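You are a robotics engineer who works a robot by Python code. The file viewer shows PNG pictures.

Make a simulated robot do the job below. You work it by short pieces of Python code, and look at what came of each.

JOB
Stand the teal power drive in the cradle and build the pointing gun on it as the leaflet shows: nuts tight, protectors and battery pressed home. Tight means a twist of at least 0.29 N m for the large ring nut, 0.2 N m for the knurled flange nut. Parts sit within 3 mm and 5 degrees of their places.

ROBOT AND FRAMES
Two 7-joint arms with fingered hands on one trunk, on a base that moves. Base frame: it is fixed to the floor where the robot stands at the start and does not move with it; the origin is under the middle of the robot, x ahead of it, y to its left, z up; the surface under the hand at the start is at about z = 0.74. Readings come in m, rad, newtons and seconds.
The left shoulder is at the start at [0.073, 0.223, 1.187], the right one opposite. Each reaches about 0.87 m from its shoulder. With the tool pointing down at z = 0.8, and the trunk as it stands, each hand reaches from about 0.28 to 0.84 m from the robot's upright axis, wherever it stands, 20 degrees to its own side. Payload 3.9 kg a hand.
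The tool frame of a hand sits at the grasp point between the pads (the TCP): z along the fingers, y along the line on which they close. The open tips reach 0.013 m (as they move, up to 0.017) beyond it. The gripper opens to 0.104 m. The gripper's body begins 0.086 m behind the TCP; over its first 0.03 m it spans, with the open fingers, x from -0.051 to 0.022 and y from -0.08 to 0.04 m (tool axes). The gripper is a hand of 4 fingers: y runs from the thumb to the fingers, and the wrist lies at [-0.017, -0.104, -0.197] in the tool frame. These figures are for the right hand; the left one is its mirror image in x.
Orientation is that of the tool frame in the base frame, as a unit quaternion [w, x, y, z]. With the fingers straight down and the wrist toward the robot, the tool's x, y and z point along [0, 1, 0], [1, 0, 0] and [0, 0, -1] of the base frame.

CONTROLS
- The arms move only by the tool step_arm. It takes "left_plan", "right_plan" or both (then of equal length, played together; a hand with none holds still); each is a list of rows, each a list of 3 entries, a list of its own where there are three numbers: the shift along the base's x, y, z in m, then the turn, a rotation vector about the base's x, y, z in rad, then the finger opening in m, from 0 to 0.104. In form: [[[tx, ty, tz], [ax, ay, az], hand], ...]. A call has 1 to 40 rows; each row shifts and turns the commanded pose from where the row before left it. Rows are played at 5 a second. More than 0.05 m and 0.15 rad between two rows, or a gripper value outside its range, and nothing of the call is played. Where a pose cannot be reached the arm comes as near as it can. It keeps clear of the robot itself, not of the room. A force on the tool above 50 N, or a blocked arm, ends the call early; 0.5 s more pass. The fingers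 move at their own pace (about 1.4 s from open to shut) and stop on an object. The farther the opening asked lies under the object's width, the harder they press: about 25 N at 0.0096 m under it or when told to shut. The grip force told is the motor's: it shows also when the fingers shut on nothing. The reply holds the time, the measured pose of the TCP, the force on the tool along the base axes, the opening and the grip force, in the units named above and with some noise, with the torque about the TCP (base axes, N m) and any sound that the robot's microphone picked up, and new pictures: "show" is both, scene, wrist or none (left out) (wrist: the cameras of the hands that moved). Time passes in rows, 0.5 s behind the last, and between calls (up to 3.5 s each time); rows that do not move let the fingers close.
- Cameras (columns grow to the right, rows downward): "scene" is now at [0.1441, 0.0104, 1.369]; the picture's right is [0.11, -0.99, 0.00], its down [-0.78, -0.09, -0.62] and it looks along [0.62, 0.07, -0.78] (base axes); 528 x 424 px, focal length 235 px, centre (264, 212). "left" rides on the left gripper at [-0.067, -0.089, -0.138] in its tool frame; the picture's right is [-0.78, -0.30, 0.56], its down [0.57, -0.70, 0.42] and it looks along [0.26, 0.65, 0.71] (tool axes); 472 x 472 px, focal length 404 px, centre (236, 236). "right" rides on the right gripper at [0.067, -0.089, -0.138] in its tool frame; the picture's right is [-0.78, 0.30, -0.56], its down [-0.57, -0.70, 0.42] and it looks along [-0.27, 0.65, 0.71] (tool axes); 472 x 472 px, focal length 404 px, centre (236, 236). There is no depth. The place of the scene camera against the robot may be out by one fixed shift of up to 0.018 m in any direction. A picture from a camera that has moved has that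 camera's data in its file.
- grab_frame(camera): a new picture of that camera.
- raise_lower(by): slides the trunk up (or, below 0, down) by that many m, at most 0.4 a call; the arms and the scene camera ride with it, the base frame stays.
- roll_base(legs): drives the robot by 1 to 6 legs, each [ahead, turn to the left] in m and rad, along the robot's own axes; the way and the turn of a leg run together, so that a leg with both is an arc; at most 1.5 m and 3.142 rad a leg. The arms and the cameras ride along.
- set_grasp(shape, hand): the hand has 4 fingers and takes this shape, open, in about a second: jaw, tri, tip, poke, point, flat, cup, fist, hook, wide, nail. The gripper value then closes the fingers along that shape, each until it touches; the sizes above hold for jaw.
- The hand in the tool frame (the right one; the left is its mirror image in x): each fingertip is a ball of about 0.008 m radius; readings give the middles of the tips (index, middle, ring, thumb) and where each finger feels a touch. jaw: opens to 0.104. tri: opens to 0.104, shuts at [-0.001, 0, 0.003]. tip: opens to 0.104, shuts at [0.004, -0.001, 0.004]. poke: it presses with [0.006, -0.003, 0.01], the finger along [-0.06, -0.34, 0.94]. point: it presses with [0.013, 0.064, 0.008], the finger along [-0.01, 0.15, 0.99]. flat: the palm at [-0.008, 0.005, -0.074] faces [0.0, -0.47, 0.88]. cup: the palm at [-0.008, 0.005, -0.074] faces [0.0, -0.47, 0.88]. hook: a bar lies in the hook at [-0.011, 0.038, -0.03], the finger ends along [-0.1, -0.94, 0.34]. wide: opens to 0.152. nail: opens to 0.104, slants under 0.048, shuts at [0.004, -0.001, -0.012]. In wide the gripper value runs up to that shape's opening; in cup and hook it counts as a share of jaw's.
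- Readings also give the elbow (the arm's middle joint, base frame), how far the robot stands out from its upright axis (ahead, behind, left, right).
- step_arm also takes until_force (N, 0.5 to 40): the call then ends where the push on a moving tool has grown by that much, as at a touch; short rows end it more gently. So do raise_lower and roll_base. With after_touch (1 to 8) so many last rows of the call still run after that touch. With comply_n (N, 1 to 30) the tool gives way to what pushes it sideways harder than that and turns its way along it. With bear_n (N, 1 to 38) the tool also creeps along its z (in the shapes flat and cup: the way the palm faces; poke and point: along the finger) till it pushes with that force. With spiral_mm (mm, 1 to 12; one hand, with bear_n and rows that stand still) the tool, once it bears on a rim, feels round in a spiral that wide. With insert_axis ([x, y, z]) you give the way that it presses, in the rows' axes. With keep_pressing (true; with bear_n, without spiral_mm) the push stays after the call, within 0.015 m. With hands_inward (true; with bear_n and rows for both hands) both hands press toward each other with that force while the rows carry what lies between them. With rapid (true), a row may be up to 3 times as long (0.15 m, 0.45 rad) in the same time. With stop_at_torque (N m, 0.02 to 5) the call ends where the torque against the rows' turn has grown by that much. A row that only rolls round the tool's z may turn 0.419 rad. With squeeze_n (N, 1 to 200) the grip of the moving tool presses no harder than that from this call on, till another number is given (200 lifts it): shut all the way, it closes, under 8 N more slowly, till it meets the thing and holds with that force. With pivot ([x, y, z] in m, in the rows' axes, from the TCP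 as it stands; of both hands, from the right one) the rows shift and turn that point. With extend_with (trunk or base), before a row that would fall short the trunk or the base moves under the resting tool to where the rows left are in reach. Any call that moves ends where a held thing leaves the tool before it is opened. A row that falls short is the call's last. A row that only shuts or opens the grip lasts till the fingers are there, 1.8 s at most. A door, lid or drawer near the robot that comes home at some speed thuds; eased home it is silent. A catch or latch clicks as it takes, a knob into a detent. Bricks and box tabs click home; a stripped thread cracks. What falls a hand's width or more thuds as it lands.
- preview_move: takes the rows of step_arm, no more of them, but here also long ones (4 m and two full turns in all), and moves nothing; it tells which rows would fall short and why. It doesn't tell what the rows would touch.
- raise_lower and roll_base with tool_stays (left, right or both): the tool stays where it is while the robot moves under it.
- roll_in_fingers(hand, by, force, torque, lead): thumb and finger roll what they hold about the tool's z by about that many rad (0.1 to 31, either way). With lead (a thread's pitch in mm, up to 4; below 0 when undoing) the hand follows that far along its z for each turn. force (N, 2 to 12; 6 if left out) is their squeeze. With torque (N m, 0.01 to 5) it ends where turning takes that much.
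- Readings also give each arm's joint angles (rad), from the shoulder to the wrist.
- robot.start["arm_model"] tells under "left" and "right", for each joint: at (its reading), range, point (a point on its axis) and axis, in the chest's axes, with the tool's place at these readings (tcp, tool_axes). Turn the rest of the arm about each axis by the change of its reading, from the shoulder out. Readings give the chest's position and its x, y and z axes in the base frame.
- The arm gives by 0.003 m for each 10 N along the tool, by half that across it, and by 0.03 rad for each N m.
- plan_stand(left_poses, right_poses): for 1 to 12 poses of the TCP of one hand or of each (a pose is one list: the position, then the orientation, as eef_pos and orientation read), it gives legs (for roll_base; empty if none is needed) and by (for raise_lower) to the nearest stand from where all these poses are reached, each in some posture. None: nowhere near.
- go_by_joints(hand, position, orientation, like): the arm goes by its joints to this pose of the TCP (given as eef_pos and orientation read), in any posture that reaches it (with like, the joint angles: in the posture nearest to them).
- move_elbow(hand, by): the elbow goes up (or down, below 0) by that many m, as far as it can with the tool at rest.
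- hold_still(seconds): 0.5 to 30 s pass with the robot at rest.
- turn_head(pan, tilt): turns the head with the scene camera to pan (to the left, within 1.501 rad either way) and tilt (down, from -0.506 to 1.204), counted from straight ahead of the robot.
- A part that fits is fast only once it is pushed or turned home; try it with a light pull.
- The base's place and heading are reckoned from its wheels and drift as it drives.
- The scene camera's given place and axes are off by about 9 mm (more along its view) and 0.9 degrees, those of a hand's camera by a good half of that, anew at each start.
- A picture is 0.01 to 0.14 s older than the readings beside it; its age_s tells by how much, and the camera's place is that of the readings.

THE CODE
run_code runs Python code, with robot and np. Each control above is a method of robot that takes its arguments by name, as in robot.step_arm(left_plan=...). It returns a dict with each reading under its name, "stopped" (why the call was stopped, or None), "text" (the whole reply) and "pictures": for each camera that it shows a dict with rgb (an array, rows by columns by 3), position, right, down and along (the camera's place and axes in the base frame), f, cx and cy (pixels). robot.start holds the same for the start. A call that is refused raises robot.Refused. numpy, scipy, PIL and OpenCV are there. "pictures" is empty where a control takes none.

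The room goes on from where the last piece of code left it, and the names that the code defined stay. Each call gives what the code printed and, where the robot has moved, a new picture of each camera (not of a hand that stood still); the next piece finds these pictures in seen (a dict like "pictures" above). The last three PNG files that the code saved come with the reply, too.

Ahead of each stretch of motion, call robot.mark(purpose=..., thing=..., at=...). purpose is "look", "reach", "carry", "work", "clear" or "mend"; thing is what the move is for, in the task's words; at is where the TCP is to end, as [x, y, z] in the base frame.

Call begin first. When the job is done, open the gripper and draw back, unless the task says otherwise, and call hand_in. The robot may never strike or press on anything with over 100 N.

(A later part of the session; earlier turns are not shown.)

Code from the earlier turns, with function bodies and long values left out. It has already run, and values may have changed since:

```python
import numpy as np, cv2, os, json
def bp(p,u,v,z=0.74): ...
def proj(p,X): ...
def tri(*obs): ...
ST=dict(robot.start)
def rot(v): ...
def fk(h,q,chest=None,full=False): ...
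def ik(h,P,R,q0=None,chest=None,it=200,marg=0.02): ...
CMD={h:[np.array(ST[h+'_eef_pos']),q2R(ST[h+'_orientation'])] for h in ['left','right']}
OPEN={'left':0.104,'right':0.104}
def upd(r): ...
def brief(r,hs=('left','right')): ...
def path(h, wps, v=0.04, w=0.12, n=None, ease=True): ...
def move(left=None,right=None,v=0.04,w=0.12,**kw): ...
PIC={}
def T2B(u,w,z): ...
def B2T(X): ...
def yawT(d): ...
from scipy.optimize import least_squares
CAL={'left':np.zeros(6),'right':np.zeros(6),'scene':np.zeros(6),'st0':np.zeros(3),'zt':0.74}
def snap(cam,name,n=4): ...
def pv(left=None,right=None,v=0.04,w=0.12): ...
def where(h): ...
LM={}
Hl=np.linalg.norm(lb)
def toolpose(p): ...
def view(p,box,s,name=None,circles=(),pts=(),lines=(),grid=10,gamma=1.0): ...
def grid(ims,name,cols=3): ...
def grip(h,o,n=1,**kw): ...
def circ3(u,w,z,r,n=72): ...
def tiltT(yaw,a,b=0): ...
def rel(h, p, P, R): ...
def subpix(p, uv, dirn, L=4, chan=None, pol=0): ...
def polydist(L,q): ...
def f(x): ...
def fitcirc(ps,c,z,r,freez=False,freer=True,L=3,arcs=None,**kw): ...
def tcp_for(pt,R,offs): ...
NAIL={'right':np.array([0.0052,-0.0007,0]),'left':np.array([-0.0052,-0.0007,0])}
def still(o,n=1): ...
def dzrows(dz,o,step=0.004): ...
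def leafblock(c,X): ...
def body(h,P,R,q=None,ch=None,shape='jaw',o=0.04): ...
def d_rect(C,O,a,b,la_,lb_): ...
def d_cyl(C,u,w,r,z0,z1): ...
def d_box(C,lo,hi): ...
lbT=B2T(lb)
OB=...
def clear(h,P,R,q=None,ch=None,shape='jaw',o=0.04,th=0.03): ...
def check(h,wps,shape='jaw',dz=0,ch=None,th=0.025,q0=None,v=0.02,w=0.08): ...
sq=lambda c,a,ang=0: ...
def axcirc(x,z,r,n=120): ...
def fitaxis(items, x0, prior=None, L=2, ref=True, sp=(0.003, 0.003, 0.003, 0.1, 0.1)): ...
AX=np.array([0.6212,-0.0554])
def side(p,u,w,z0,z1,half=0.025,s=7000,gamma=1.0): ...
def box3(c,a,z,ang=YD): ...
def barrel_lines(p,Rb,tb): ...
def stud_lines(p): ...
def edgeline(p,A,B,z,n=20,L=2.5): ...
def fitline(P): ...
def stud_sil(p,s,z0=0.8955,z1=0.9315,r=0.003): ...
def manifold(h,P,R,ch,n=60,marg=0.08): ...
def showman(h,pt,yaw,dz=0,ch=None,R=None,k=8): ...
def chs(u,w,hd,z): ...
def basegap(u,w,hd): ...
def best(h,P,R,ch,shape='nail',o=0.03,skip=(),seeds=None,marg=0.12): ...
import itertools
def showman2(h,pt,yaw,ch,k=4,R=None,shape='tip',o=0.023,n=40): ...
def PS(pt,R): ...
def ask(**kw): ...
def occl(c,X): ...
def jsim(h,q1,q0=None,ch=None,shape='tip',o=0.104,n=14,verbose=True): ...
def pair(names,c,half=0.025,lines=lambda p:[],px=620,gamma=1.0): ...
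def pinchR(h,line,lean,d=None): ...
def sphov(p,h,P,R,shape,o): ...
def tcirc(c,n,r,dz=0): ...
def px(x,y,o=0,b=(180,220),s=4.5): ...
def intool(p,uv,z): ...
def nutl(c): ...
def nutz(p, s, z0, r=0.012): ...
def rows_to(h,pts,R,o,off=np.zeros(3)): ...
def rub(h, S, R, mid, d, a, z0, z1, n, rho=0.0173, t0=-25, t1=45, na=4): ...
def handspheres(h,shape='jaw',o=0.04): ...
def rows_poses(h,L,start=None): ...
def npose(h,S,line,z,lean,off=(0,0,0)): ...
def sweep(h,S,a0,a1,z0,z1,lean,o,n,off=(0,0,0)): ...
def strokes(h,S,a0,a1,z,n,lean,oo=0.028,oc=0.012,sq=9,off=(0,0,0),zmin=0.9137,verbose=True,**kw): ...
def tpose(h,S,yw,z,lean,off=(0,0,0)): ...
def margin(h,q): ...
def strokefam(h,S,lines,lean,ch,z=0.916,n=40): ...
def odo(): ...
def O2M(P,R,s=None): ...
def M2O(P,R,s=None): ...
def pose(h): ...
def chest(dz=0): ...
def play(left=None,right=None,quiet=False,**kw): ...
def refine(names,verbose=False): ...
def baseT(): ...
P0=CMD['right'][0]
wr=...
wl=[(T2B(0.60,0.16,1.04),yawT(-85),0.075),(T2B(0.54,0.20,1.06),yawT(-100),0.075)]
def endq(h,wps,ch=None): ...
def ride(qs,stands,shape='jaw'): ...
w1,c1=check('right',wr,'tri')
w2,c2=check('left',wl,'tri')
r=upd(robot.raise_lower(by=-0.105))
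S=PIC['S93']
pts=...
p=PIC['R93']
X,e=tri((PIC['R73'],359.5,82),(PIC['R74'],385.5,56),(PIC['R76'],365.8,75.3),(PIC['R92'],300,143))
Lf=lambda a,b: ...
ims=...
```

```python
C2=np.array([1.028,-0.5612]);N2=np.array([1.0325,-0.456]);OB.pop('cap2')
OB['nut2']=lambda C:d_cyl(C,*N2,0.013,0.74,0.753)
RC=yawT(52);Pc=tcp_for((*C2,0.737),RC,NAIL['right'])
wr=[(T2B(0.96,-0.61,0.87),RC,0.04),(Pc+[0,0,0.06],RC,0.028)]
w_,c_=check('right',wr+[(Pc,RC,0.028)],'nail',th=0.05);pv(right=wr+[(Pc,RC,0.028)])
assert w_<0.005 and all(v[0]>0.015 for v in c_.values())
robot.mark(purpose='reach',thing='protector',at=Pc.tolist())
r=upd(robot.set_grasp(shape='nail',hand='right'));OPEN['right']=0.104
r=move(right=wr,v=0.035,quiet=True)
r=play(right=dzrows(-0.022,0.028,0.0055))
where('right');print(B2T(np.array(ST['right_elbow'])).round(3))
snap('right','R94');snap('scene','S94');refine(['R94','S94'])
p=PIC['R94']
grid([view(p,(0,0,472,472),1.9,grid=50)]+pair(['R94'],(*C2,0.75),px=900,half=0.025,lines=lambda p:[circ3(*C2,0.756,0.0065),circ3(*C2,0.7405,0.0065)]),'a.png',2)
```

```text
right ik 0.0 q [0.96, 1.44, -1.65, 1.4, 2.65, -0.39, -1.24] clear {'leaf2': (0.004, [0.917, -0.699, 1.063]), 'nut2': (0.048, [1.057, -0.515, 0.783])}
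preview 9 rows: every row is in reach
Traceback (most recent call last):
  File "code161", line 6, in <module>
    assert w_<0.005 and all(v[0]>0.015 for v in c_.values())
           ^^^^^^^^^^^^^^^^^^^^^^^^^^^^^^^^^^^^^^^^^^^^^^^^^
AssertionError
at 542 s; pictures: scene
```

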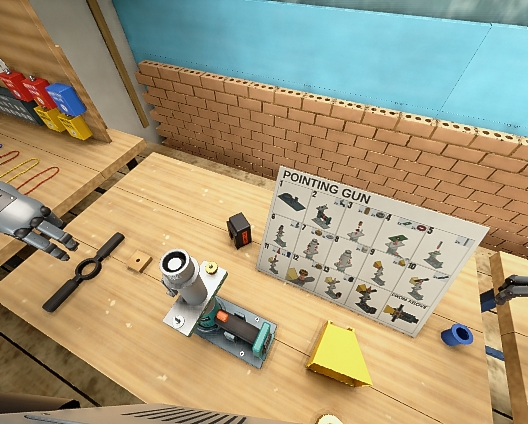

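```python
print('neighbour leaflet',B2T(bp(PIC['S92'],463,150.5,z=1.066)).round(3),B2T(bp(PIC['S92'],428,243.5,z=0.804)).round(3))
for yw,wm,zm in itertools.product((25,38,50),(-0.585,-0.57),(0.84,)):
    RC=yawT(yw);Pc=tcp_for((*C2,0.737),RC,NAIL['right'])
    wr=[(T2B(0.90,-0.61,0.87),yawT((50+yw)/2),0.04),(T2B(0.975,wm,zm),RC,0.03),(Pc+[0,0,0.06],RC,0.028)]
    print(yw,wm,zm,end=' ');check('right',wr+[(Pc,RC,0.028)],'nail',th=0.045)
```

```text
neighbour leaflet [ 0.936 -0.742  1.066] [ 0.794 -0.743  0.804]
25 -0.585 0.84 right ik 0.0003 q [0.58, 1.51, -1.48, 1.53, 0.01, -0.02, 1.62] clear {'leaf': (0.0, [0.907, -0.548, 0.958])}
25 -0.57 0.84 right ik 0.0002 q [0.58, 1.51, -1.48, 1.52, -0.04, -0.01, 1.68] clear {'leaf': (-0.003, [0.906, -0.545, 0.959])}
38 -0.585 0.84 right ik 0.0002 q [0.81, 1.51, -1.58, 1.64, 1.75, -0.11, -0.2] clear {'leaf': (0.025, [0.915, -0.571, 0.945]), 'leaf2': (0.037, [0.884, -0.672, 1.046])}
38 -0.57 0.84 right ik 0.0003 q [0.77, 1.51, -1.54, 1.64, 1.72, -0.12, -0.19] clear {'leaf': (0.023, [0.905, -0.571, 0.959]), 'leaf2': (0.039, [0.892, -0.66, 1.006])}
50 -0.585 0.84 right ik 0.0 q [0.93, 1.46, -1.62, 1.44, 2.57, -0.35, -1.15] clear {'leaf': (0.04, [0.914, -0.567, 0.922]), 'leaf2': (0.021, [0.9, -0.683, 1.046])}
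50 -0.57 0.84 right ik 0.0 q [0.9, 1.46, -1.58, 1.45, 2.53, -0.35, -1.12] clear {'leaf': (0.041, [0.914, -0.568, 0.922]), 'leaf2': (0.033, [0.908, -0.666, 1.035])}
at 542 s; pictures: none, as the robot has not moved
```

```python
RC=yawT(48);Pc=tcp_for((*C2,0.737),RC,NAIL['right'])
wr=[(T2B(0.90,-0.607,0.87),yawT(49),0.04),(T2B(0.975,-0.572,0.84),RC,0.03),(Pc+[0,0,0.06],RC,0.028)]
robot.mark(purpose='reach',thing='protector',at=Pc.tolist())
r=upd(robot.set_grasp(shape='nail',hand='right'));OPEN['right']=0.104
r=move(right=wr,v=0.028,quiet=True)
r=play(right=dzrows(-0.025,0.028,0.005))
where('right');print(B2T(np.array(ST['right_elbow'])).round(3))
snap('right','R94');snap('scene','S94');refine(['R94','S94'])
p=PIC['R94']
grid([view(p,(0,0,472,472),1.9,grid=50)]+pair(['R94'],(*C2,0.75),px=900,half=0.025,lines=lambda p:[circ3(*C2,0.756,0.0065),circ3(*C2,0.7405,0.0065)]),'a.png',2)
```

```text
right meas-cmd mm [ 0.2 -0.4 -1. ] rad [ 0.002  0.001 -0.004]
t 547.2 stopped: None
  right P [1.1393, -0.301, 0.771] F [0.0, 0.3, 0.2] T [0.02, -0.02, -0.04] open 0.0284 grip 0.0 q [0.97, 1.56, -1.62, 1.58, 2.4, -0.32, -0.93]
   right joints allow a turn about the tool's z of : [0.0, -2.618]
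right T [ 1.0324 -0.5645  0.771 ] yaw 47.8 z-axis [-0.001  0.003 -1.   ]
[ 0.732 -0.698  1.214]
matches 57 55 pruned 0 {'R94': (2, [-0.0, -0.2, 0.0, 0.2, -0.0, 0.0]), 'S94': (110, [0.4, -0.3, 0.2, 0.8, 1.2, -0.5])}
at 547 s; pictures: scene, right, a.png
```

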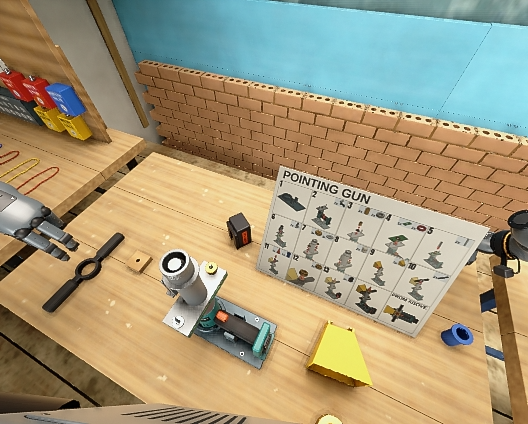

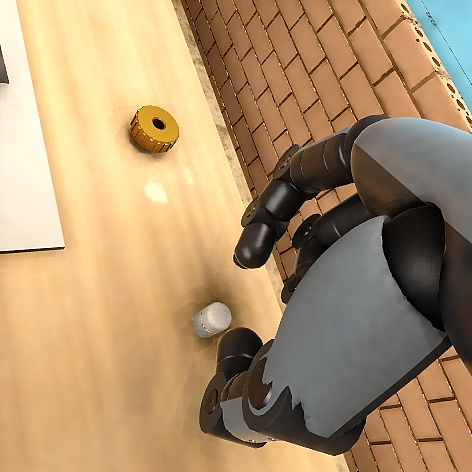

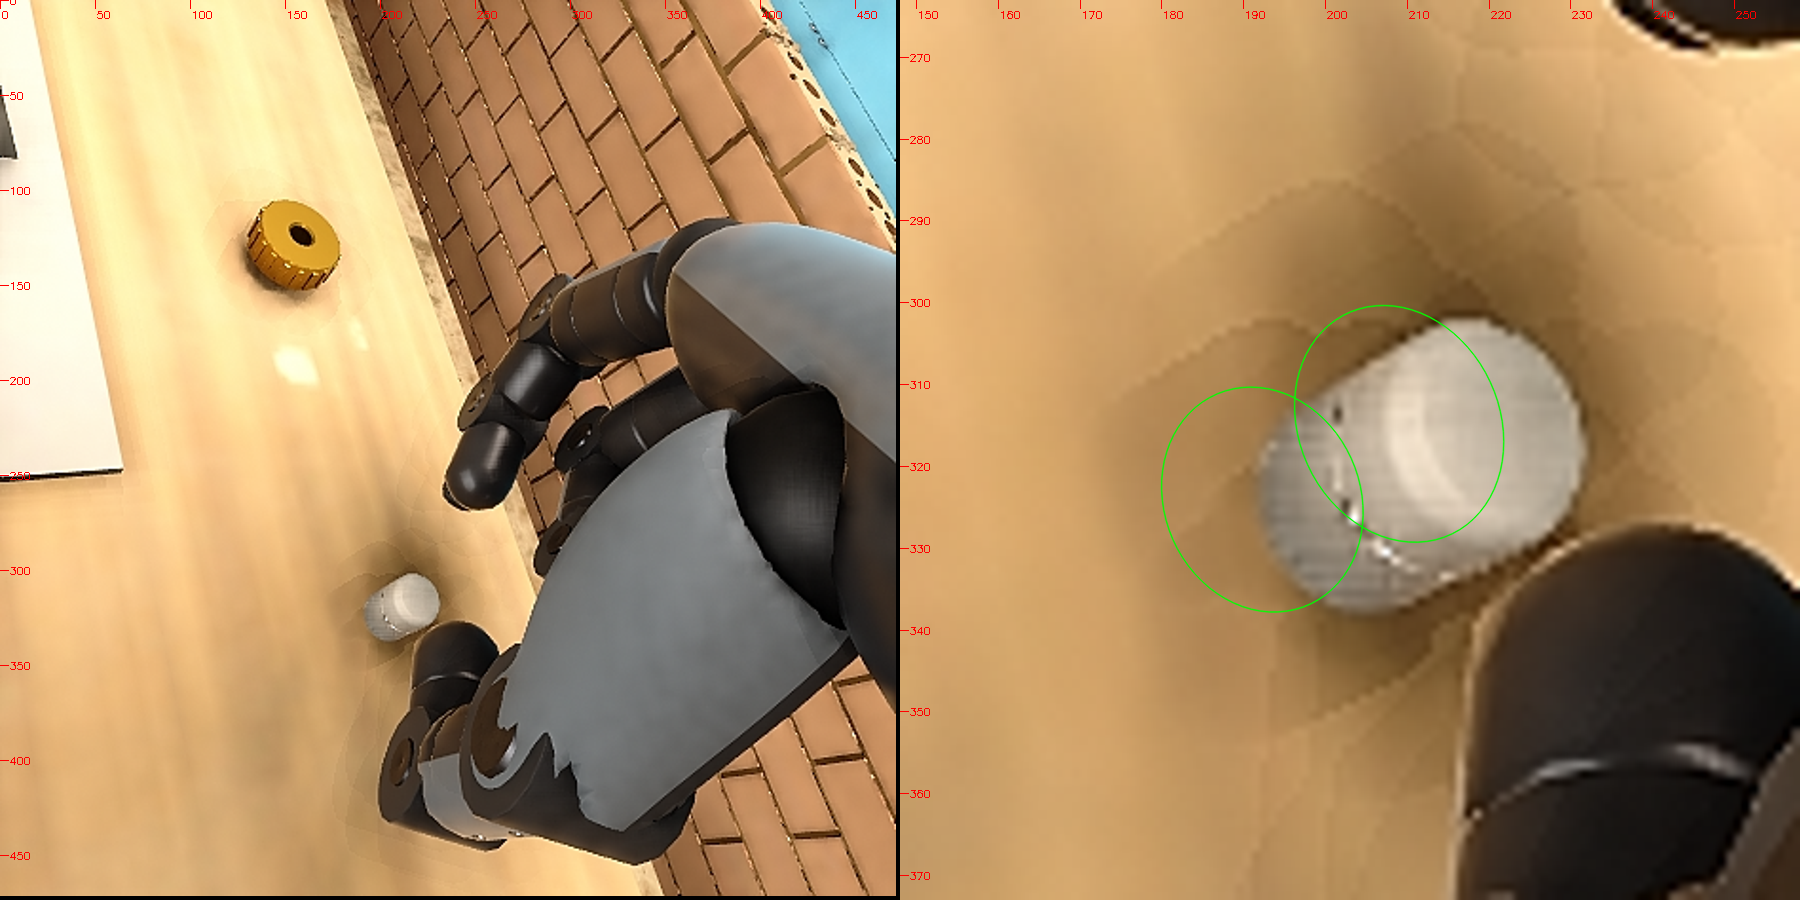

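```python
zt=CAL['zt'];print(zt)
X,e=tri((p,158.7,123.6),(PIC['R93'],251.3,168.3));print('nut2',B2T(X).round(4),e,B2T(bp(p,158.7,123.6,z=0.7522)).round(4))
def fitcyl(ps,c,z0,z1,r,L=2.5,fix=(),verbose=True):
    # silhouette of an upright cylinder: (u,w,z0,z1,r)
    x=np.array([c[0],c[1],z0,z1,r],float);free=[i for i in range(5) if i not in fix]
    def hull(p,x):
        a=proj(p,np.r_[circ3(x[0],x[1],x[2],x[4],60),circ3(x[0],x[1],x[3],x[4],60)]);h=cv2.convexHull(a.astype(np.float32),returnPoints=False)[:,0];return a[np.r_[h,h[0]]]
    for it in range(3):
        E=[]
        for p in ps:
            H=hull(p,x);s=np.r_[0,np.cumsum(np.linalg.norm(np.diff(H,axis=0),axis=1))];pts=[]
            for t in np.linspace(0,s[-1],50,endpoint=False):
                i=min(np.searchsorted(s,t,'right')-1,len(H)-2);d=H[i+1]-H[i];q=H[i]+d*(t-s[i])/max(1e-6,s[i+1]-s[i]);pts.append(subpix(p,q,(d[1],-d[0]),L if it==0 else 1.8)[0])
            E.append(pts)
        def f(y):
            xx=x.copy();xx[free]=y;return np.array([polydist(hull(p,xx),q) for p,pts in zip(ps,E) for q in pts])
        s_=least_squares(f,x[free],loss='cauchy',f_scale=0.5,x_scale=0.001);x[free]=s_.x
    if verbose: print('cyl',x.round(4),'med',np.median(np.abs(s_.fun)).round(2))
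    return x
c=B2T(bp(p,204,324,z=0.741))
x=fitcyl([p],c[:2],0.7415,0.756,0.0067,fix=(2,))
x1=fitcyl([PIC['R67'],PIC['R68'],PIC['R70']],(0.4555,-0.627),0.7415,0.756,0.0067,L=4)
cyl=lambda x:[circ3(x[0],x[1],x[2],x[4]),circ3(x[0],x[1],x[3],x[4])]
grid(pair(['R94'],(*x[:2],0.75),px=600,half=0.02,lines=lambda p:cyl(x))+pair(['R68','R70'],(*x1[:2],0.75),px=600,half=0.02,lines=lambda p:cyl(x1)),'a.png',3)
```

```text
0.7403966668984284
nut2 [ 1.0357 -0.4534  0.7492] [array([-0.3,  0.8]), array([ 0.2, -0.4])] [ 1.0339 -0.4554  0.7522]
cyl [ 1.0333 -0.5627  0.7415  0.7557  0.0064] med 0.12
cyl [ 0.4562 -0.6266  0.7399  0.7534  0.0072] med 0.72
at 547 s; pictures: a.png
```

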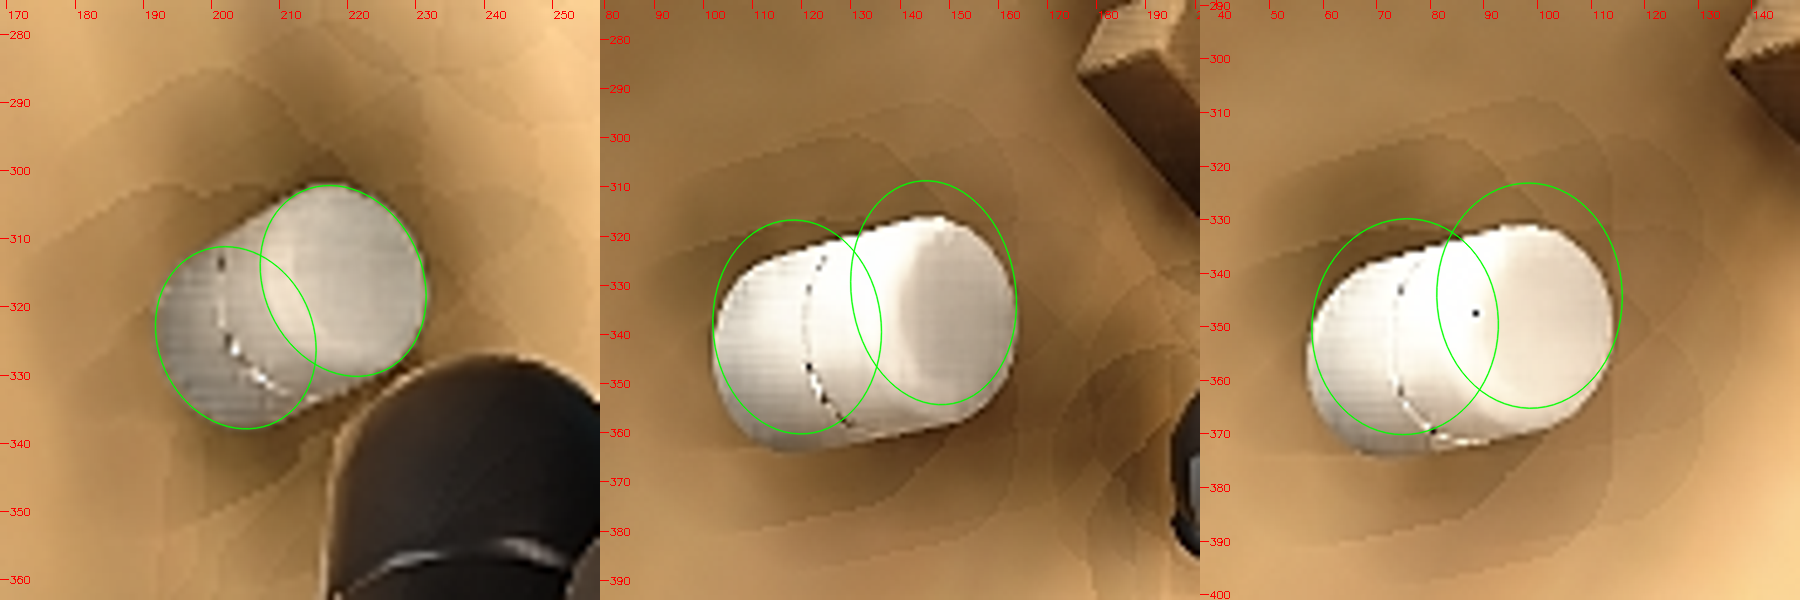

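```python
C2=np.array([1.0337,-0.5624]);N2=np.array([1.0348,-0.4545])
Pg=tcp_for((*C2,0.7372),RC,NAIL['right']);P1,R1=rel('right',p,Pg,RC)
r=play(right=path('right',[(P1+[0,0,0.016],R1,0.028)],0.006)+dzrows(-0.016,0.028,0.004),until_force=2.5)
snap('right','R95');refine(['R95']);p=PIC['R95'];P,R=toolpose(p)
x=fitcyl([p,PIC['R94']],C2,0.7405,0.755,0.0064)
print('cap top in tool',(R.T@(T2B(x[0],x[1],x[3])-P)).round(4),B2T(P).round(4),ST['right_fingertips'])
view(p,(180,220,320,360),4,'a.png',lines=[proj(p,l) for l in cyl(x)]);
```

```text
right meas-cmd mm [-0.7 -0.5 -0.6] rad [ 0.003  0.001 -0.007]
t 549.5 stopped: None
  right P [1.1438, -0.3006, 0.738] F [-0.4, -0.6, -0.8] T [0.02, 0.02, -0.02] open 0.0284 grip 0.2 q [0.87, 1.46, -1.54, 1.46, 2.44, -0.33, -1.01]
   right joints allow a turn about the tool's z of : [0.175, -1.222]
matches 1 0 pruned 0 {'R95': (1, [-0.2, -0.3, -0.1, 0.3, -0.2, -0.0])}
cyl [ 1.033  -0.5627  0.7419  0.7561  0.0064] med 0.11
cap top in tool [ 0.0046 -0.0017 -0.0185] [ 1.0376 -0.5645  0.7376] [[0.0085, 0.0212, -0.0123], [-0.0117, -0.0044, -0.0464], [-0.031, -0.0064, -0.0548], [0.0008, -0.023, -0.0123]]
at 550 s; pictures: scene, right, a.png
```

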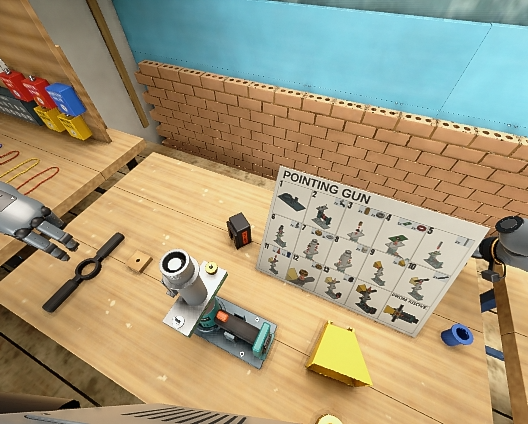

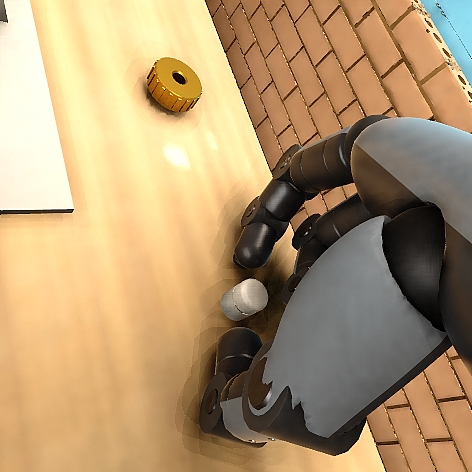

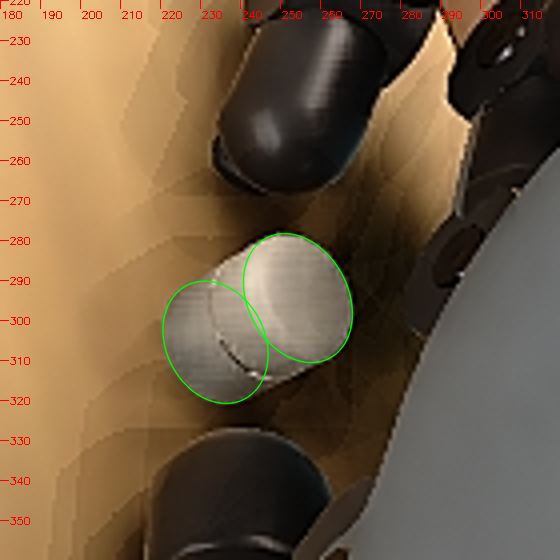

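```python
r=play(right=still(0.018,1)+still(0.0,3),squeeze_n=3)
snap('right','R96')
SP=np.array([0.72,-0.54])
robot.mark(purpose='carry',thing='protector',at=T2B(*SP,0.738).tolist())
zg=CMD['right'][0][2]
r=play(right=dzrows(0.024,0.0,0.008))
snap('right','R97')
grid([view(PIC[n],(180,230,310,360),4.5) for n in('R95','R96','R97')],'a.png',3)
OB['sleeve']=lambda C:d_cyl(C,0.8175,-0.5945,0.022,0.74,0.792)
for yw in(60,75):
    RS=yawT(yw);Ps=tcp_for((*SP,zg),RS,NAIL['right'])
    wr=[(T2B(1.02,-0.567,0.80),RC,0.0),(T2B(0.97,-0.575,0.84),RC,0.0),(T2B(0.89,-0.603,0.855),yawT(51),0.0),(T2B(0.79,-0.58,0.845),RS,0.0),(Ps+T2B(0.005,0,0.06),RS,0.0),(Ps+[0,0,0.02],RS,0.0)]
    check('right',wr+[(Ps,RS,0.03)],'nail',th=0.04);pv(right=wr+[(Ps,RS,0.03)])
```

```text
right meas-cmd mm [ 0.1  0.  -0.5] rad [ 0.003  0.001 -0.007]
t 551.5 stopped: None
  right P [1.1446, -0.3001, 0.7381] F [-0.1, -0.1, 1.8] T [-0.02, 0.03, 0.01] open 0.0075 grip 2.6 q [0.87, 1.46, -1.54, 1.46, 2.44, -0.33, -1.01]
   left_mean force : [-0.13, 0.08, -0.19]
   right_mean force : [0.06, -0.04, 0.05]
   right_touch : [[0.0061, 0.0045, -0.0101], None, None, [0.003, -0.0095, -0.0126]]
   right joints allow a turn about the tool's z of : [0.175, -1.222]
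right meas-cmd mm [ 0.5 -0.1 -0.8] rad [ 0.003 -0.001 -0.007]
t 552.4 stopped: None
  right P [1.145, -0.3002, 0.7618] F [0.3, -0.5, -0.3] T [-0.01, -0.02, -0.01] open 0.0074 grip 2.6 q [0.92, 1.52, -1.57, 1.54, 2.4, -0.33, -0.94]
   right_touch : [[0.006, 0.0045, -0.0114], None, None, [0.0037, -0.0093, -0.0118]]
   right joints allow a turn about the tool's z of : [0.175, -1.571]
right ik 0.0119 q [1.26, 1.94, -2.54, 2.37, 1.87, 0.21, -0.97] clear {'leaf2': (0.031, [0.88, -0.681, 1.046]), 'leaf': (0.01, [0.865, -0.542, 0.899])}
preview 13 rows: every row is in reach
right ik 0.012 q [1.46, 1.94, -2.54, 2.22, 2.83, -0.18, -2.02] clear {'leaf2': (0.031, [0.879, -0.681, 1.046]), 'leaf': (0.01, [0.858, -0.54, 0.898])}
preview 13 rows: right hand would fall short: row 13 (row 13: joint 3, 5 at its end (1 is at the shoulder); short by 0.01 m and 0.0 rad; another posture of the arm reaches the last pose; with extend_with the robot looks for a place from which the rows are in reach)
at 552 s; pictures: scene, right, a.png
```

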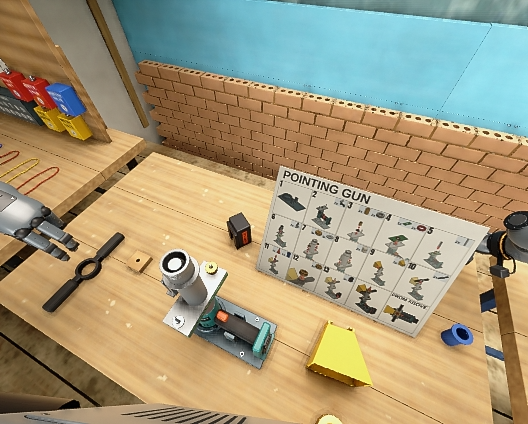

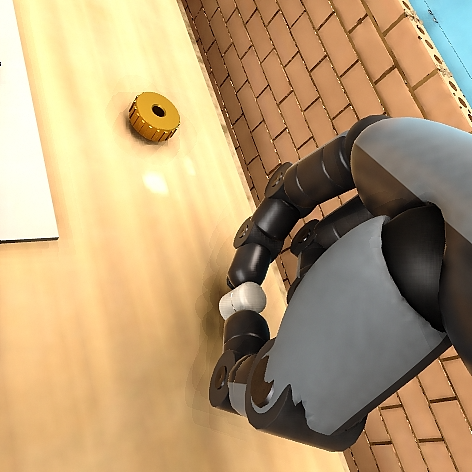

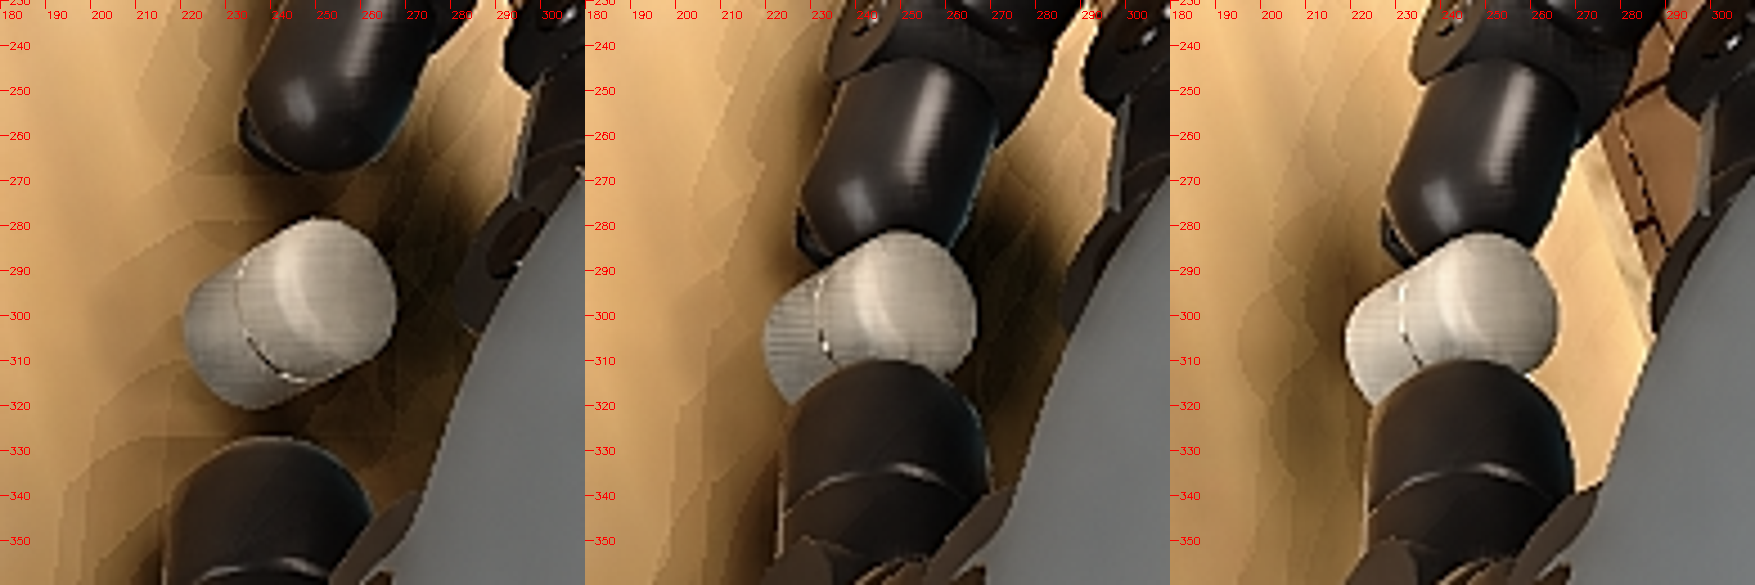

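```python
for sp,yw in(((0.735,-0.555),60),((0.742,-0.55),68),((0.745,-0.56),75),((0.895,-0.585),50)):
    RS=yawT(yw);Ps=tcp_for((*sp,zg),RS,NAIL['right'])
    wr=[(T2B(1.02,-0.567,0.80),RC,0.0),(T2B(0.97,-0.578,0.835),RC,0.0)]+([(T2B(0.89,-0.612,0.84),yawT(52),0.0),(T2B(0.81,-0.615,0.835),RS,0.0),(Ps+T2B(0.005,-0.01,0.07),RS,0.0)] if sp[0]<0.8 else [])+[(Ps+[0,0,0.02],RS,0.0)]
    print(sp,yw,end=' ');check('right',wr+[(Ps,RS,0.03)],'nail',th=0.04);pv(right=wr+[(Ps,RS,0.03)])
    print('    from the return stand',[len(manifold('right',tcp_for((*sp,zg),yawT(y),NAIL['right']),yawT(y),chs(0.211,-0.353,18.5,1.3),10,marg=0.1)) for y in(15,50)])
```

```text
(0.735, -0.555) 60 right ik 0.0202 q [1.47, 2.03, -2.54, 2.24, 2.83, -0.09, -1.86] clear {'leaf2': (0.025, [0.877, -0.687, 1.035]), 'leaf': (0.021, [0.784, -0.55, 0.779]), 'sleeve': (0.02, [0.773, -0.57, 0.782])}
preview 12 rows: right hand would fall short: row 12 (row 12: joint 3, 5 at its end (1 is at the shoulder); short by 0.017 m and 0.0 rad; another posture of the arm reaches the last pose; with extend_with the robot looks for a place from which the rows are in reach)
    from the return stand [7, 9]
(0.742, -0.55) 68 right ik 0.0167 q [1.49, 1.96, -2.54, 2.2, 2.83, -0.16, -1.92] clear {'leaf2': (0.025, [0.878, -0.686, 1.035]), 'leaf': (0.008, [0.79, -0.538, 0.779]), 'sleeve': (0.018, [0.778, -0.567, 0.797])}
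preview 12 rows: right hand would fall short: row 12 (row 12: joint 3, 5 at its end (1 is at the shoulder); short by 0.014 m and 0.0 rad; another posture of the arm reaches the last pose; with extend_with the robot looks for a place from which the rows are in reach)
    from the return stand [5, 8]
(0.745, -0.56) 75 right ik 0.0138 q [1.5, 1.93, -2.54, 2.14, 2.83, -0.26, -2.0] clear {'leaf2': (0.025, [0.873, -0.689, 1.035]), 'leaf': (0.012, [0.791, -0.543, 0.779]), 'sleeve': (0.011, [0.783, -0.573, 0.798])}
preview 13 rows: right hand would fall short: row 13 (row 13: joint 3, 5 at its end (1 is at the shoulder); short by 0.011 m and 0.0 rad; another posture of the arm reaches the last pose; with extend_with the robot looks for a place from which the rows are in reach)
    from the return stand [5, 9]
(0.895, -0.585) 50 right ik 0.0003 q [0.72, 1.77, -1.57, 1.85, 2.83, -0.19, -1.49] clear {'leaf2': (0.022, [0.845, -0.679, 0.935]), 'table2': (0.031, [0.864, -0.63, 0.809]), 'sleeve': (0.021, [0.866, -0.628, 0.799])}
preview 7 rows: every row is in reach
    from the return stand [6, 9]
at 552 s; pictures: scene
```

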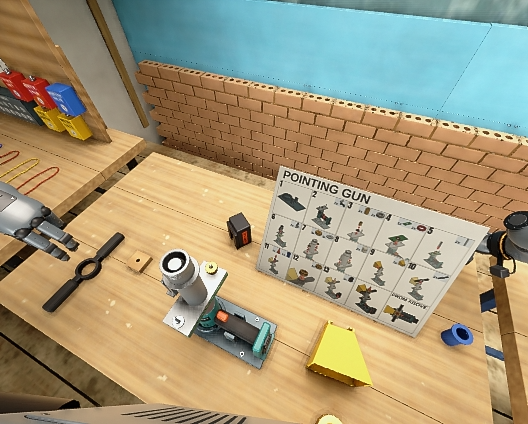

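```python
SP=np.array([0.90,-0.578]);RS=yawT(48);Ps=tcp_for((*SP,zg),RS,NAIL['right'])
robot.mark(purpose='carry',thing='protector',at=Ps.tolist())
wr=[(T2B(0.97,-0.574,0.775),RS,0.0),(Ps+[0,0,0.014],RS,0.0)]
w_,c_=check('right',wr+[(Ps,RS,0.026)],'nail',th=0.04);assert w_<0.005 and all(v[0]>0.015 for v in c_.values())
r=move(right=wr,v=0.025,quiet=True)
r=play(right=dzrows(-0.0155,0.0,0.002),until_force=1.5);where('right')
snap('right','R98');refine(['R98']);print(B2T(toolpose(PIC['R98'])[0]).round(4),B2T(toolpose(PIC['R96'])[0]).round(4))
grid([view(PIC[n],(180,230,310,360),4.5) for n in('R96','R97','R98')],'a.png',3)
```

```text
right ik 0.0003 q [0.66, 1.76, -1.51, 1.91, 2.61, -0.12, -1.25] clear {'leaf2': (0.03, [0.9, -0.668, 1.008]), 'sleeve': (0.02, [0.87, -0.62, 0.79]), 'table2': (0.039, [0.868, -0.622, 0.809])}
right meas-cmd mm [-0.1 -1.7  0.1] rad [ 0.002 -0.    -0.003]
t 556.3 stopped: None
  right P [1.0185, -0.3496, 0.7372] F [-0.3, -0.5, 0.7] T [0.01, -0.03, 0.0] open 0.0078 grip 2.7 q [0.63, 1.76, -1.48, 1.9, 2.62, -0.12, -1.25]
   right_touch : [[0.0062, 0.0035, -0.0108], None, None, [0.0026, -0.009, -0.0118]]
   right joints allow a turn about the tool's z of : [0.0, -3.142]
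right T [ 0.9038 -0.5826  0.7372] yaw 47.8 z-axis [ 0.001  0.002 -1.   ]
matches 0 0 pruned 0 {'R98': (0, [0.0, 0.0, 0.0, 0.0, 0.0, 0.0])}
[ 0.9039 -0.5818  0.7378] [ 1.0382 -0.5646  0.7379]
at 556 s; pictures: scene, right, a.png
```

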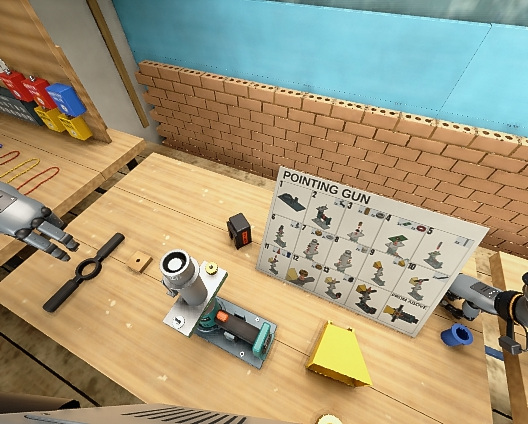

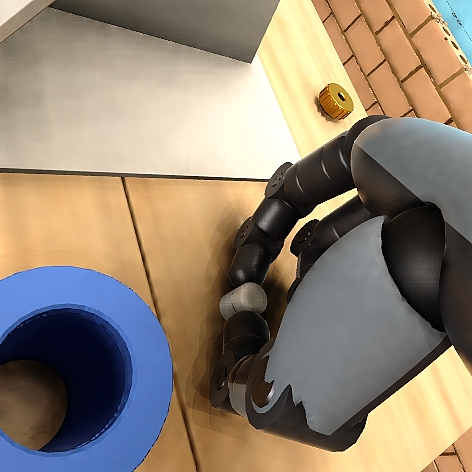

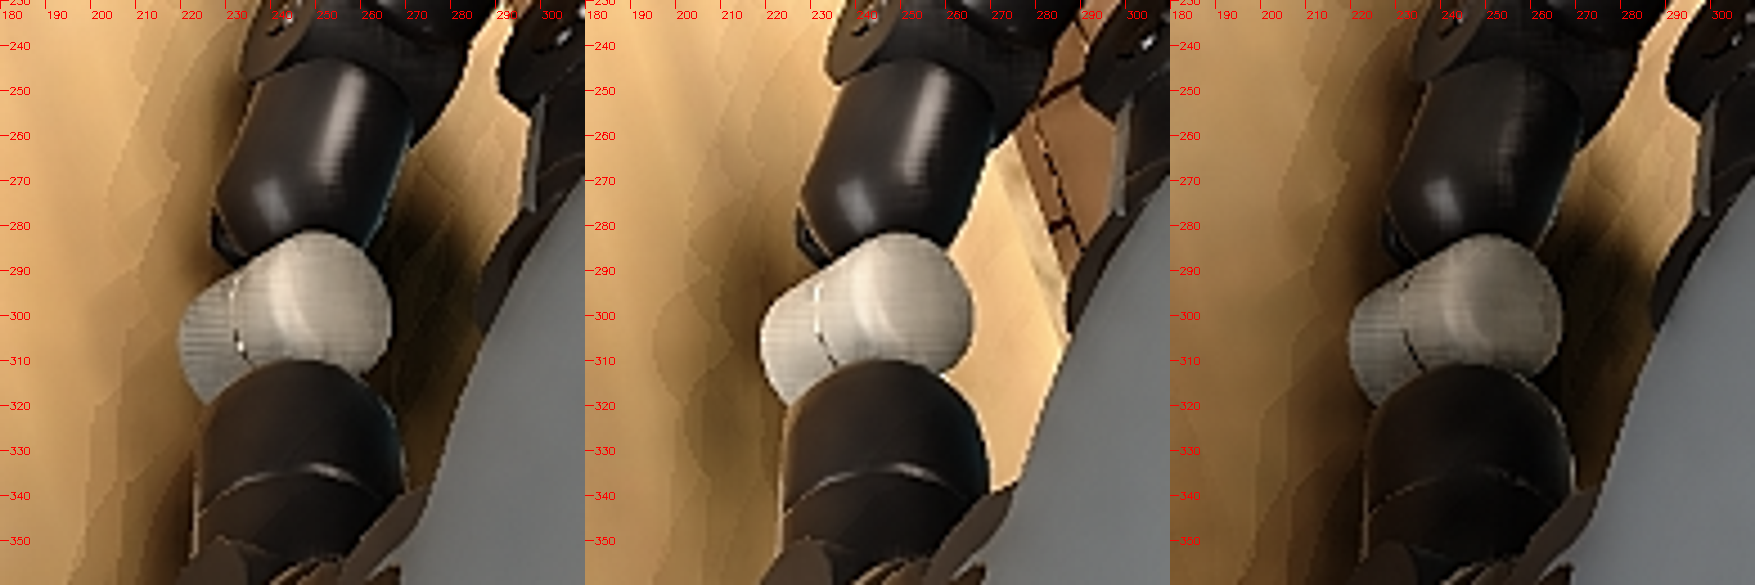

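```python
OB.pop('nut2');OB['cap2']=lambda C:d_cyl(C,0.8995,-0.580,0.007,0.74,0.757)
P0=CMD['right'][0]
def nutpath(yw):
    RN=yawT(yw);Pn=tcp_for((*N2,0.7365),RN,NAIL['right'])
    return [(P0+[0,0,0.03],None,0.03),(T2B(0.98,-0.565,0.785),yawT(55),0.036),(T2B(1.035,-0.52,0.78),yawT(yw-6),0.036),(Pn+[0,0,0.032],RN,0.036)],Pn,RN
for yw in(70,80,90):
    wr,Pn,RN=nutpath(yw);print(yw,end=' ');check('right',wr+[(Pn,RN,0.036)],'nail',th=0.04);pv(right=wr+[(Pn,RN,0.036)])
    m=manifold('right',Pn,RN,chest(0),25,marg=0.1)
    print('   ',[(e[1:].round(2).tolist(),clear('right',Pn,RN,q,chest(0),'nail',0.036,0.06).get('leaf',(0.06,))[0]) for q,e in m[::2]])
```

```text
70 right ik 0.0002 q [0.93, 1.28, -1.48, 1.42, 2.31, -0.51, -1.13] clear {'leaf2': (0.03, [0.883, -0.669, 0.977]), 'sleeve': (0.021, [0.87, -0.62, 0.802]), 'cap2': (0.001, [0.894, -0.592, 0.763]), 'leaf': (0.022, [0.949, -0.587, 0.998])}
preview 9 rows: every row is in reach
    [([-0.51, 0.94], -0.02), ([-0.43, 0.95], -0.035), ([-0.58, 0.96], 0.003), ([-0.64, 1.01], 0.019), ([-0.67, 1.05], 0.026), ([-0.67, 1.08], 0.026), ([-0.67, 1.1], 0.026), ([-0.38, 1.15], -0.028), ([-0.61, 1.21], 0.012), ([-0.57, 1.22], 0.006), ([-0.57, 1.22], 0.005)]
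80 right ik 0.0002 q [0.91, 1.23, -1.41, 1.31, 2.36, -0.68, -1.34] clear {'leaf2': (0.03, [0.882, -0.669, 0.976]), 'sleeve': (0.021, [0.87, -0.62, 0.802]), 'cap2': (0.0, [0.894, -0.592, 0.762]), 'leaf': (0.025, [0.963, -0.586, 1.005])}
preview 9 rows: every row is in reach
    [([-0.47, 0.95], -0.043), ([-0.6, 0.98], 0.01), ([-0.65, 1.03], 0.026), ([-0.37, 1.07], -0.042), ([-0.66, 1.1], 0.029), ([-0.65, 1.14], 0.026), ([-0.64, 1.14], 0.025), ([-0.63, 1.17], 0.022), ([-0.55, 1.21], 0.012)]
90 right ik 0.0002 q [0.91, 1.17, -1.37, 1.2, 2.37, -0.84, -1.51] clear {'leaf2': (0.03, [0.885, -0.668, 0.977]), 'sleeve': (0.021, [0.87, -0.62, 0.802]), 'cap2': (0.001, [0.894, -0.592, 0.762]), 'leaf': (0.025, [0.94, -0.59, 1.022])}
preview 11 rows: every row is in reach
    [([-0.59, 1.0], 0.007), ([-0.62, 1.01], 0.018), ([-0.63, 1.06], 0.023), ([-0.37, 1.09], -0.032), ([-0.37, 1.1], -0.031), ([-0.64, 1.12], 0.024), ([-0.63, 1.12], 0.024), ([-0.38, 1.12], -0.025), ([-0.61, 1.17], 0.02)]
at 556 s; pictures: scene
```

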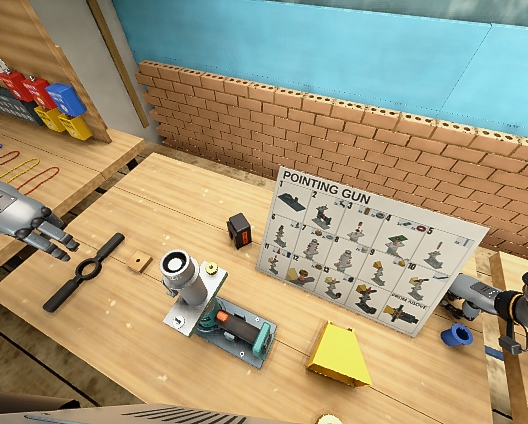

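```python
robot.mark(purpose='clear',thing='protector',at=(P0+[0,0,0.035]).tolist())
r=grip('right',0.026,1,quiet=True)
RN=yawT(80);Pn=tcp_for((*N2,0.7365),RN,NAIL['right'])
robot.mark(purpose='reach',thing='second knurled flange nut',at=Pn.tolist())
wr=[(P0+[0,0,0.022],None,0.026),(P0+T2B(0.012,0.002,0.042),None,0.028),(T2B(0.98,-0.565,0.79),yawT(55),0.036),(T2B(1.035,-0.52,0.785),yawT(74),0.036)]
r=move(right=wr,v=0.022,quiet=True)
wr=[(Pn+[0,0,0.04],RN,0.036),(Pn+[0,0,0.026],RN,0.036)]
w_,c_=check('right',wr+[(Pn,RN,0.036)],'nail',th=0.04);print(B2T(np.array(ST['right_elbow'])).round(3))
assert w_<0.005 and all(v[0]>0.015 for v in c_.values())
r=move(right=wr,v=0.012,w=0.05);where('right')
snap('right','R99');snap('scene','S99');refine(['R99'])
p=PIC['R99'];x=fitcirc([p,PIC['R95']],N2,0.752,0.0118,freez=True,L=4)
grid([view(p,(0,0,472,472),1.6,grid=50,lines=[proj(p,circ3(*x))]),view(PIC['S99'],(400,180,528,360),4.2)],'a.png',2)
```

```text
right ik 0.0002 q [0.87, 1.23, -1.36, 1.32, 2.32, -0.69, -1.31] clear {'leaf': (0.026, [0.962, -0.587, 1.001])}
[ 0.749 -0.687  1.186]
right meas-cmd mm [ 0.  -1.7 -1.2] rad [-0.002  0.002  0.001]
t 562.2 stopped: None
  right P [1.1202, -0.1945, 0.7613] F [0.1, -0.6, -0.3] T [0.0, 0.01, -0.01] open 0.0357 grip 0.0 q [0.91, 1.29, -1.37, 1.39, 2.31, -0.7, -1.26]
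   right joints allow a turn about the tool's z of : [0.349, -2.269]
right T [ 1.0397 -0.4563  0.7613] yaw 80.0 z-axis [-0.002 -0.002 -1.   ]
matches 0 0 pruned 0 {'R99': (0, [0.0, 0.0, 0.0, 0.0, 0.0, 0.0])}
circle u,w,z,r [ 1.0327 -0.4571  0.7542  0.012 ] n 96 med 0.4
at 562 s; pictures: scene, right, a.png
```

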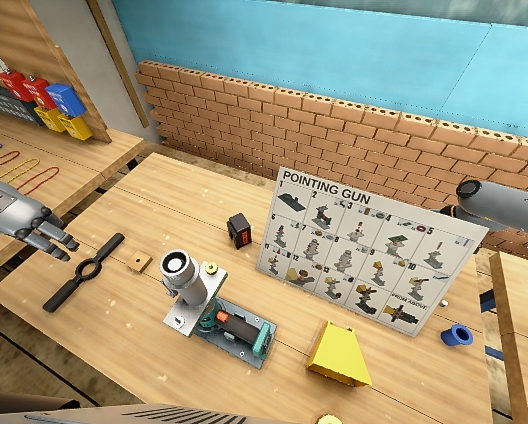

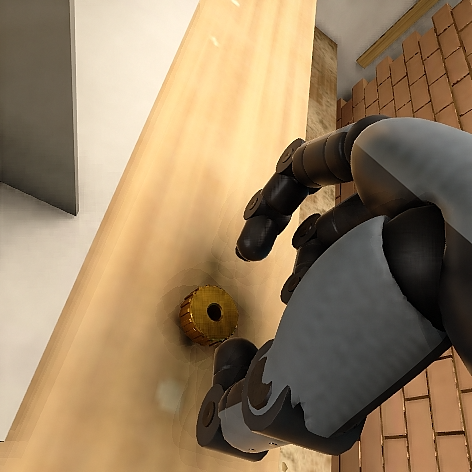

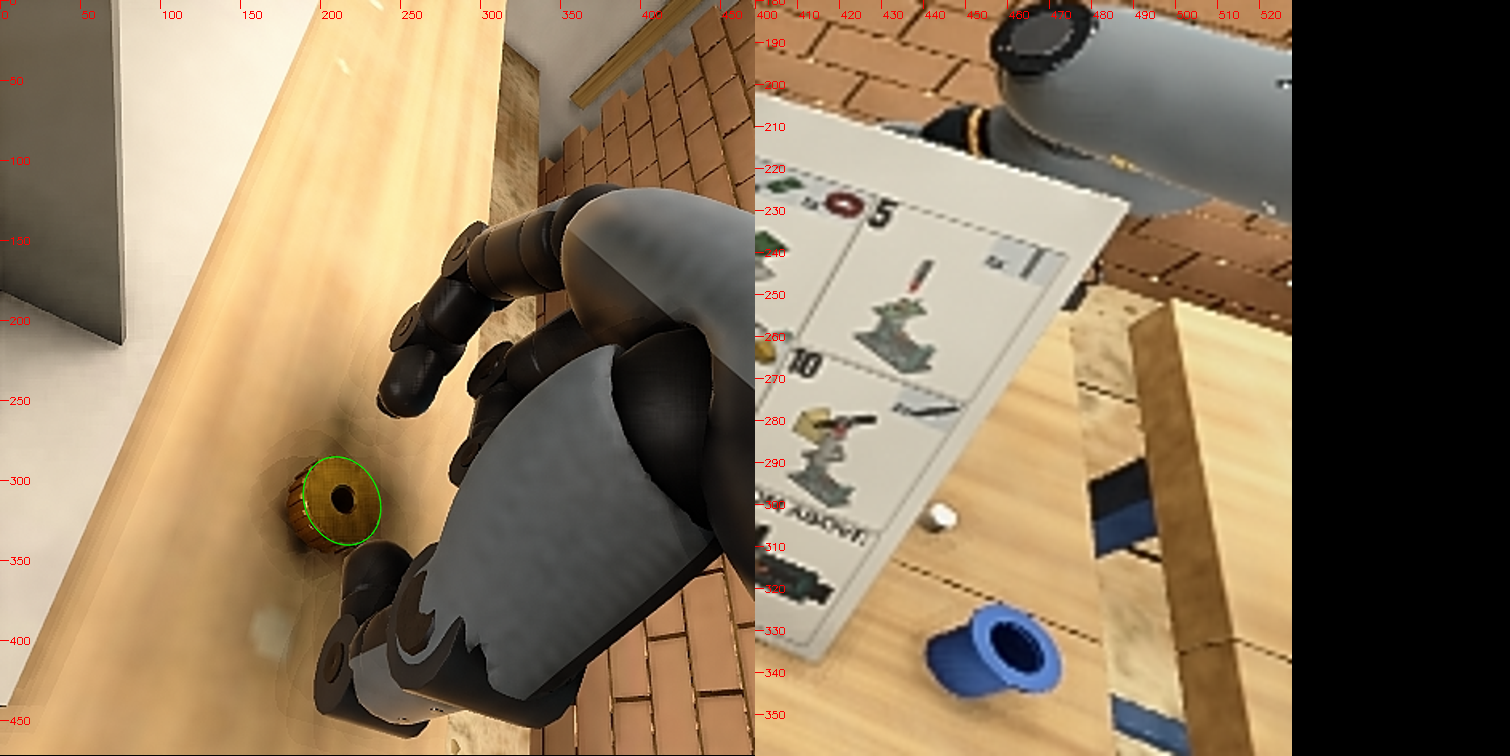

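```python
c=B2T(bp(p,214.3,312,z=0.7528));print(c.round(4));N2=c[:2]
Pg=tcp_for((*N2,0.7368),RN,[0.0047,-0.001,0]);P1,R1=rel('right',p,Pg,RN)
r=play(right=path('right',[(P1+[0,0,0.012],R1,0.036)],0.006)+dzrows(-0.012,0.036,0.004),until_force=2.5)
snap('right','R100');p=PIC['R100'];x=fitcirc([p],N2,0.7528,0.0118,L=3);P,R=toolpose(p);nt=R.T@(T2B(*x[:3])-P);print(nt.round(4),B2T(P).round(4))
assert abs(nt[0]-0.0045)<0.002
r=play(right=still(0.028,1)+still(0.0,3),squeeze_n=6)
if r['right_gripper_force']<4: r=play(right=still(0.0,2))
zg=CMD['right'][0][2];snap('right','R101')
robot.mark(purpose='carry',thing='second knurled flange nut',at=T2B(0.50,-0.22,0.738).tolist())
r=play(right=dzrows(0.024,0.0,0.008));snap('right','R102')
grid([view(PIC[n],(180,230,310,360),4.5) for n in('R100','R101','R102')],'a.png',3)
```

```text
[ 1.0333 -0.4563  0.7528]
right meas-cmd mm [-0.4 -1.6 -1.5] rad [-0.004  0.004 -0.002]
t 564.1 stopped: None
  right P [1.1183, -0.1949, 0.7359] F [-0.7, -0.2, 1.0] T [-0.03, 0.0, -0.02] open 0.0357 grip 0.0 q [0.87, 1.23, -1.35, 1.33, 2.3, -0.69, -1.3]
   right joints allow a turn about the tool's z of : [0.349, -1.047]
circle u,w,z,r [ 1.0339 -0.4559  0.7528  0.0116] n 48 med 0.19
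[ 0.004  -0.0006 -0.0167] [ 1.0379 -0.4561  0.7361]
right meas-cmd mm [-0.5 -1.5 -1.2] rad [-0.004  0.004 -0.002]
t 566.4 stopped: None
  right P [1.1182, -0.1948, 0.7362] F [0.2, 0.2, 0.1] T [0.04, 0.0, -0.03] open 0.0199 grip 5.6 q [0.87, 1.23, -1.35, 1.33, 2.3, -0.69, -1.3]
   left_mean force : [-0.1, -0.04, -0.16]
   right_mean force : [0.0, 0.0, 0.25]
   right_touch : [[0.0066, 0.0113, -0.0119], None, None, [0.0035, -0.0131, -0.0137]]
   right joints allow a turn about the tool's z of : [0.349, -1.047]
right meas-cmd mm [-1.3 -0.7 -0.9] rad [-0.004  0.004 -0.002]
t 567.4 stopped: None
  right P [1.1174, -0.194, 0.7605] F [0.8, -0.7, 0.3] T [0.0, -0.01, -0.01] open 0.0195 grip 5.9 q [0.89, 1.29, -1.35, 1.4, 2.29, -0.7, -1.25]
   right_touch : [[0.006, 0.011, -0.011], None, None, [0.0025, -0.0129, -0.014]]
   right joints allow a turn about the tool's z of : [0.349, -2.269]
at 567 s; pictures: scene, right, a.png
```

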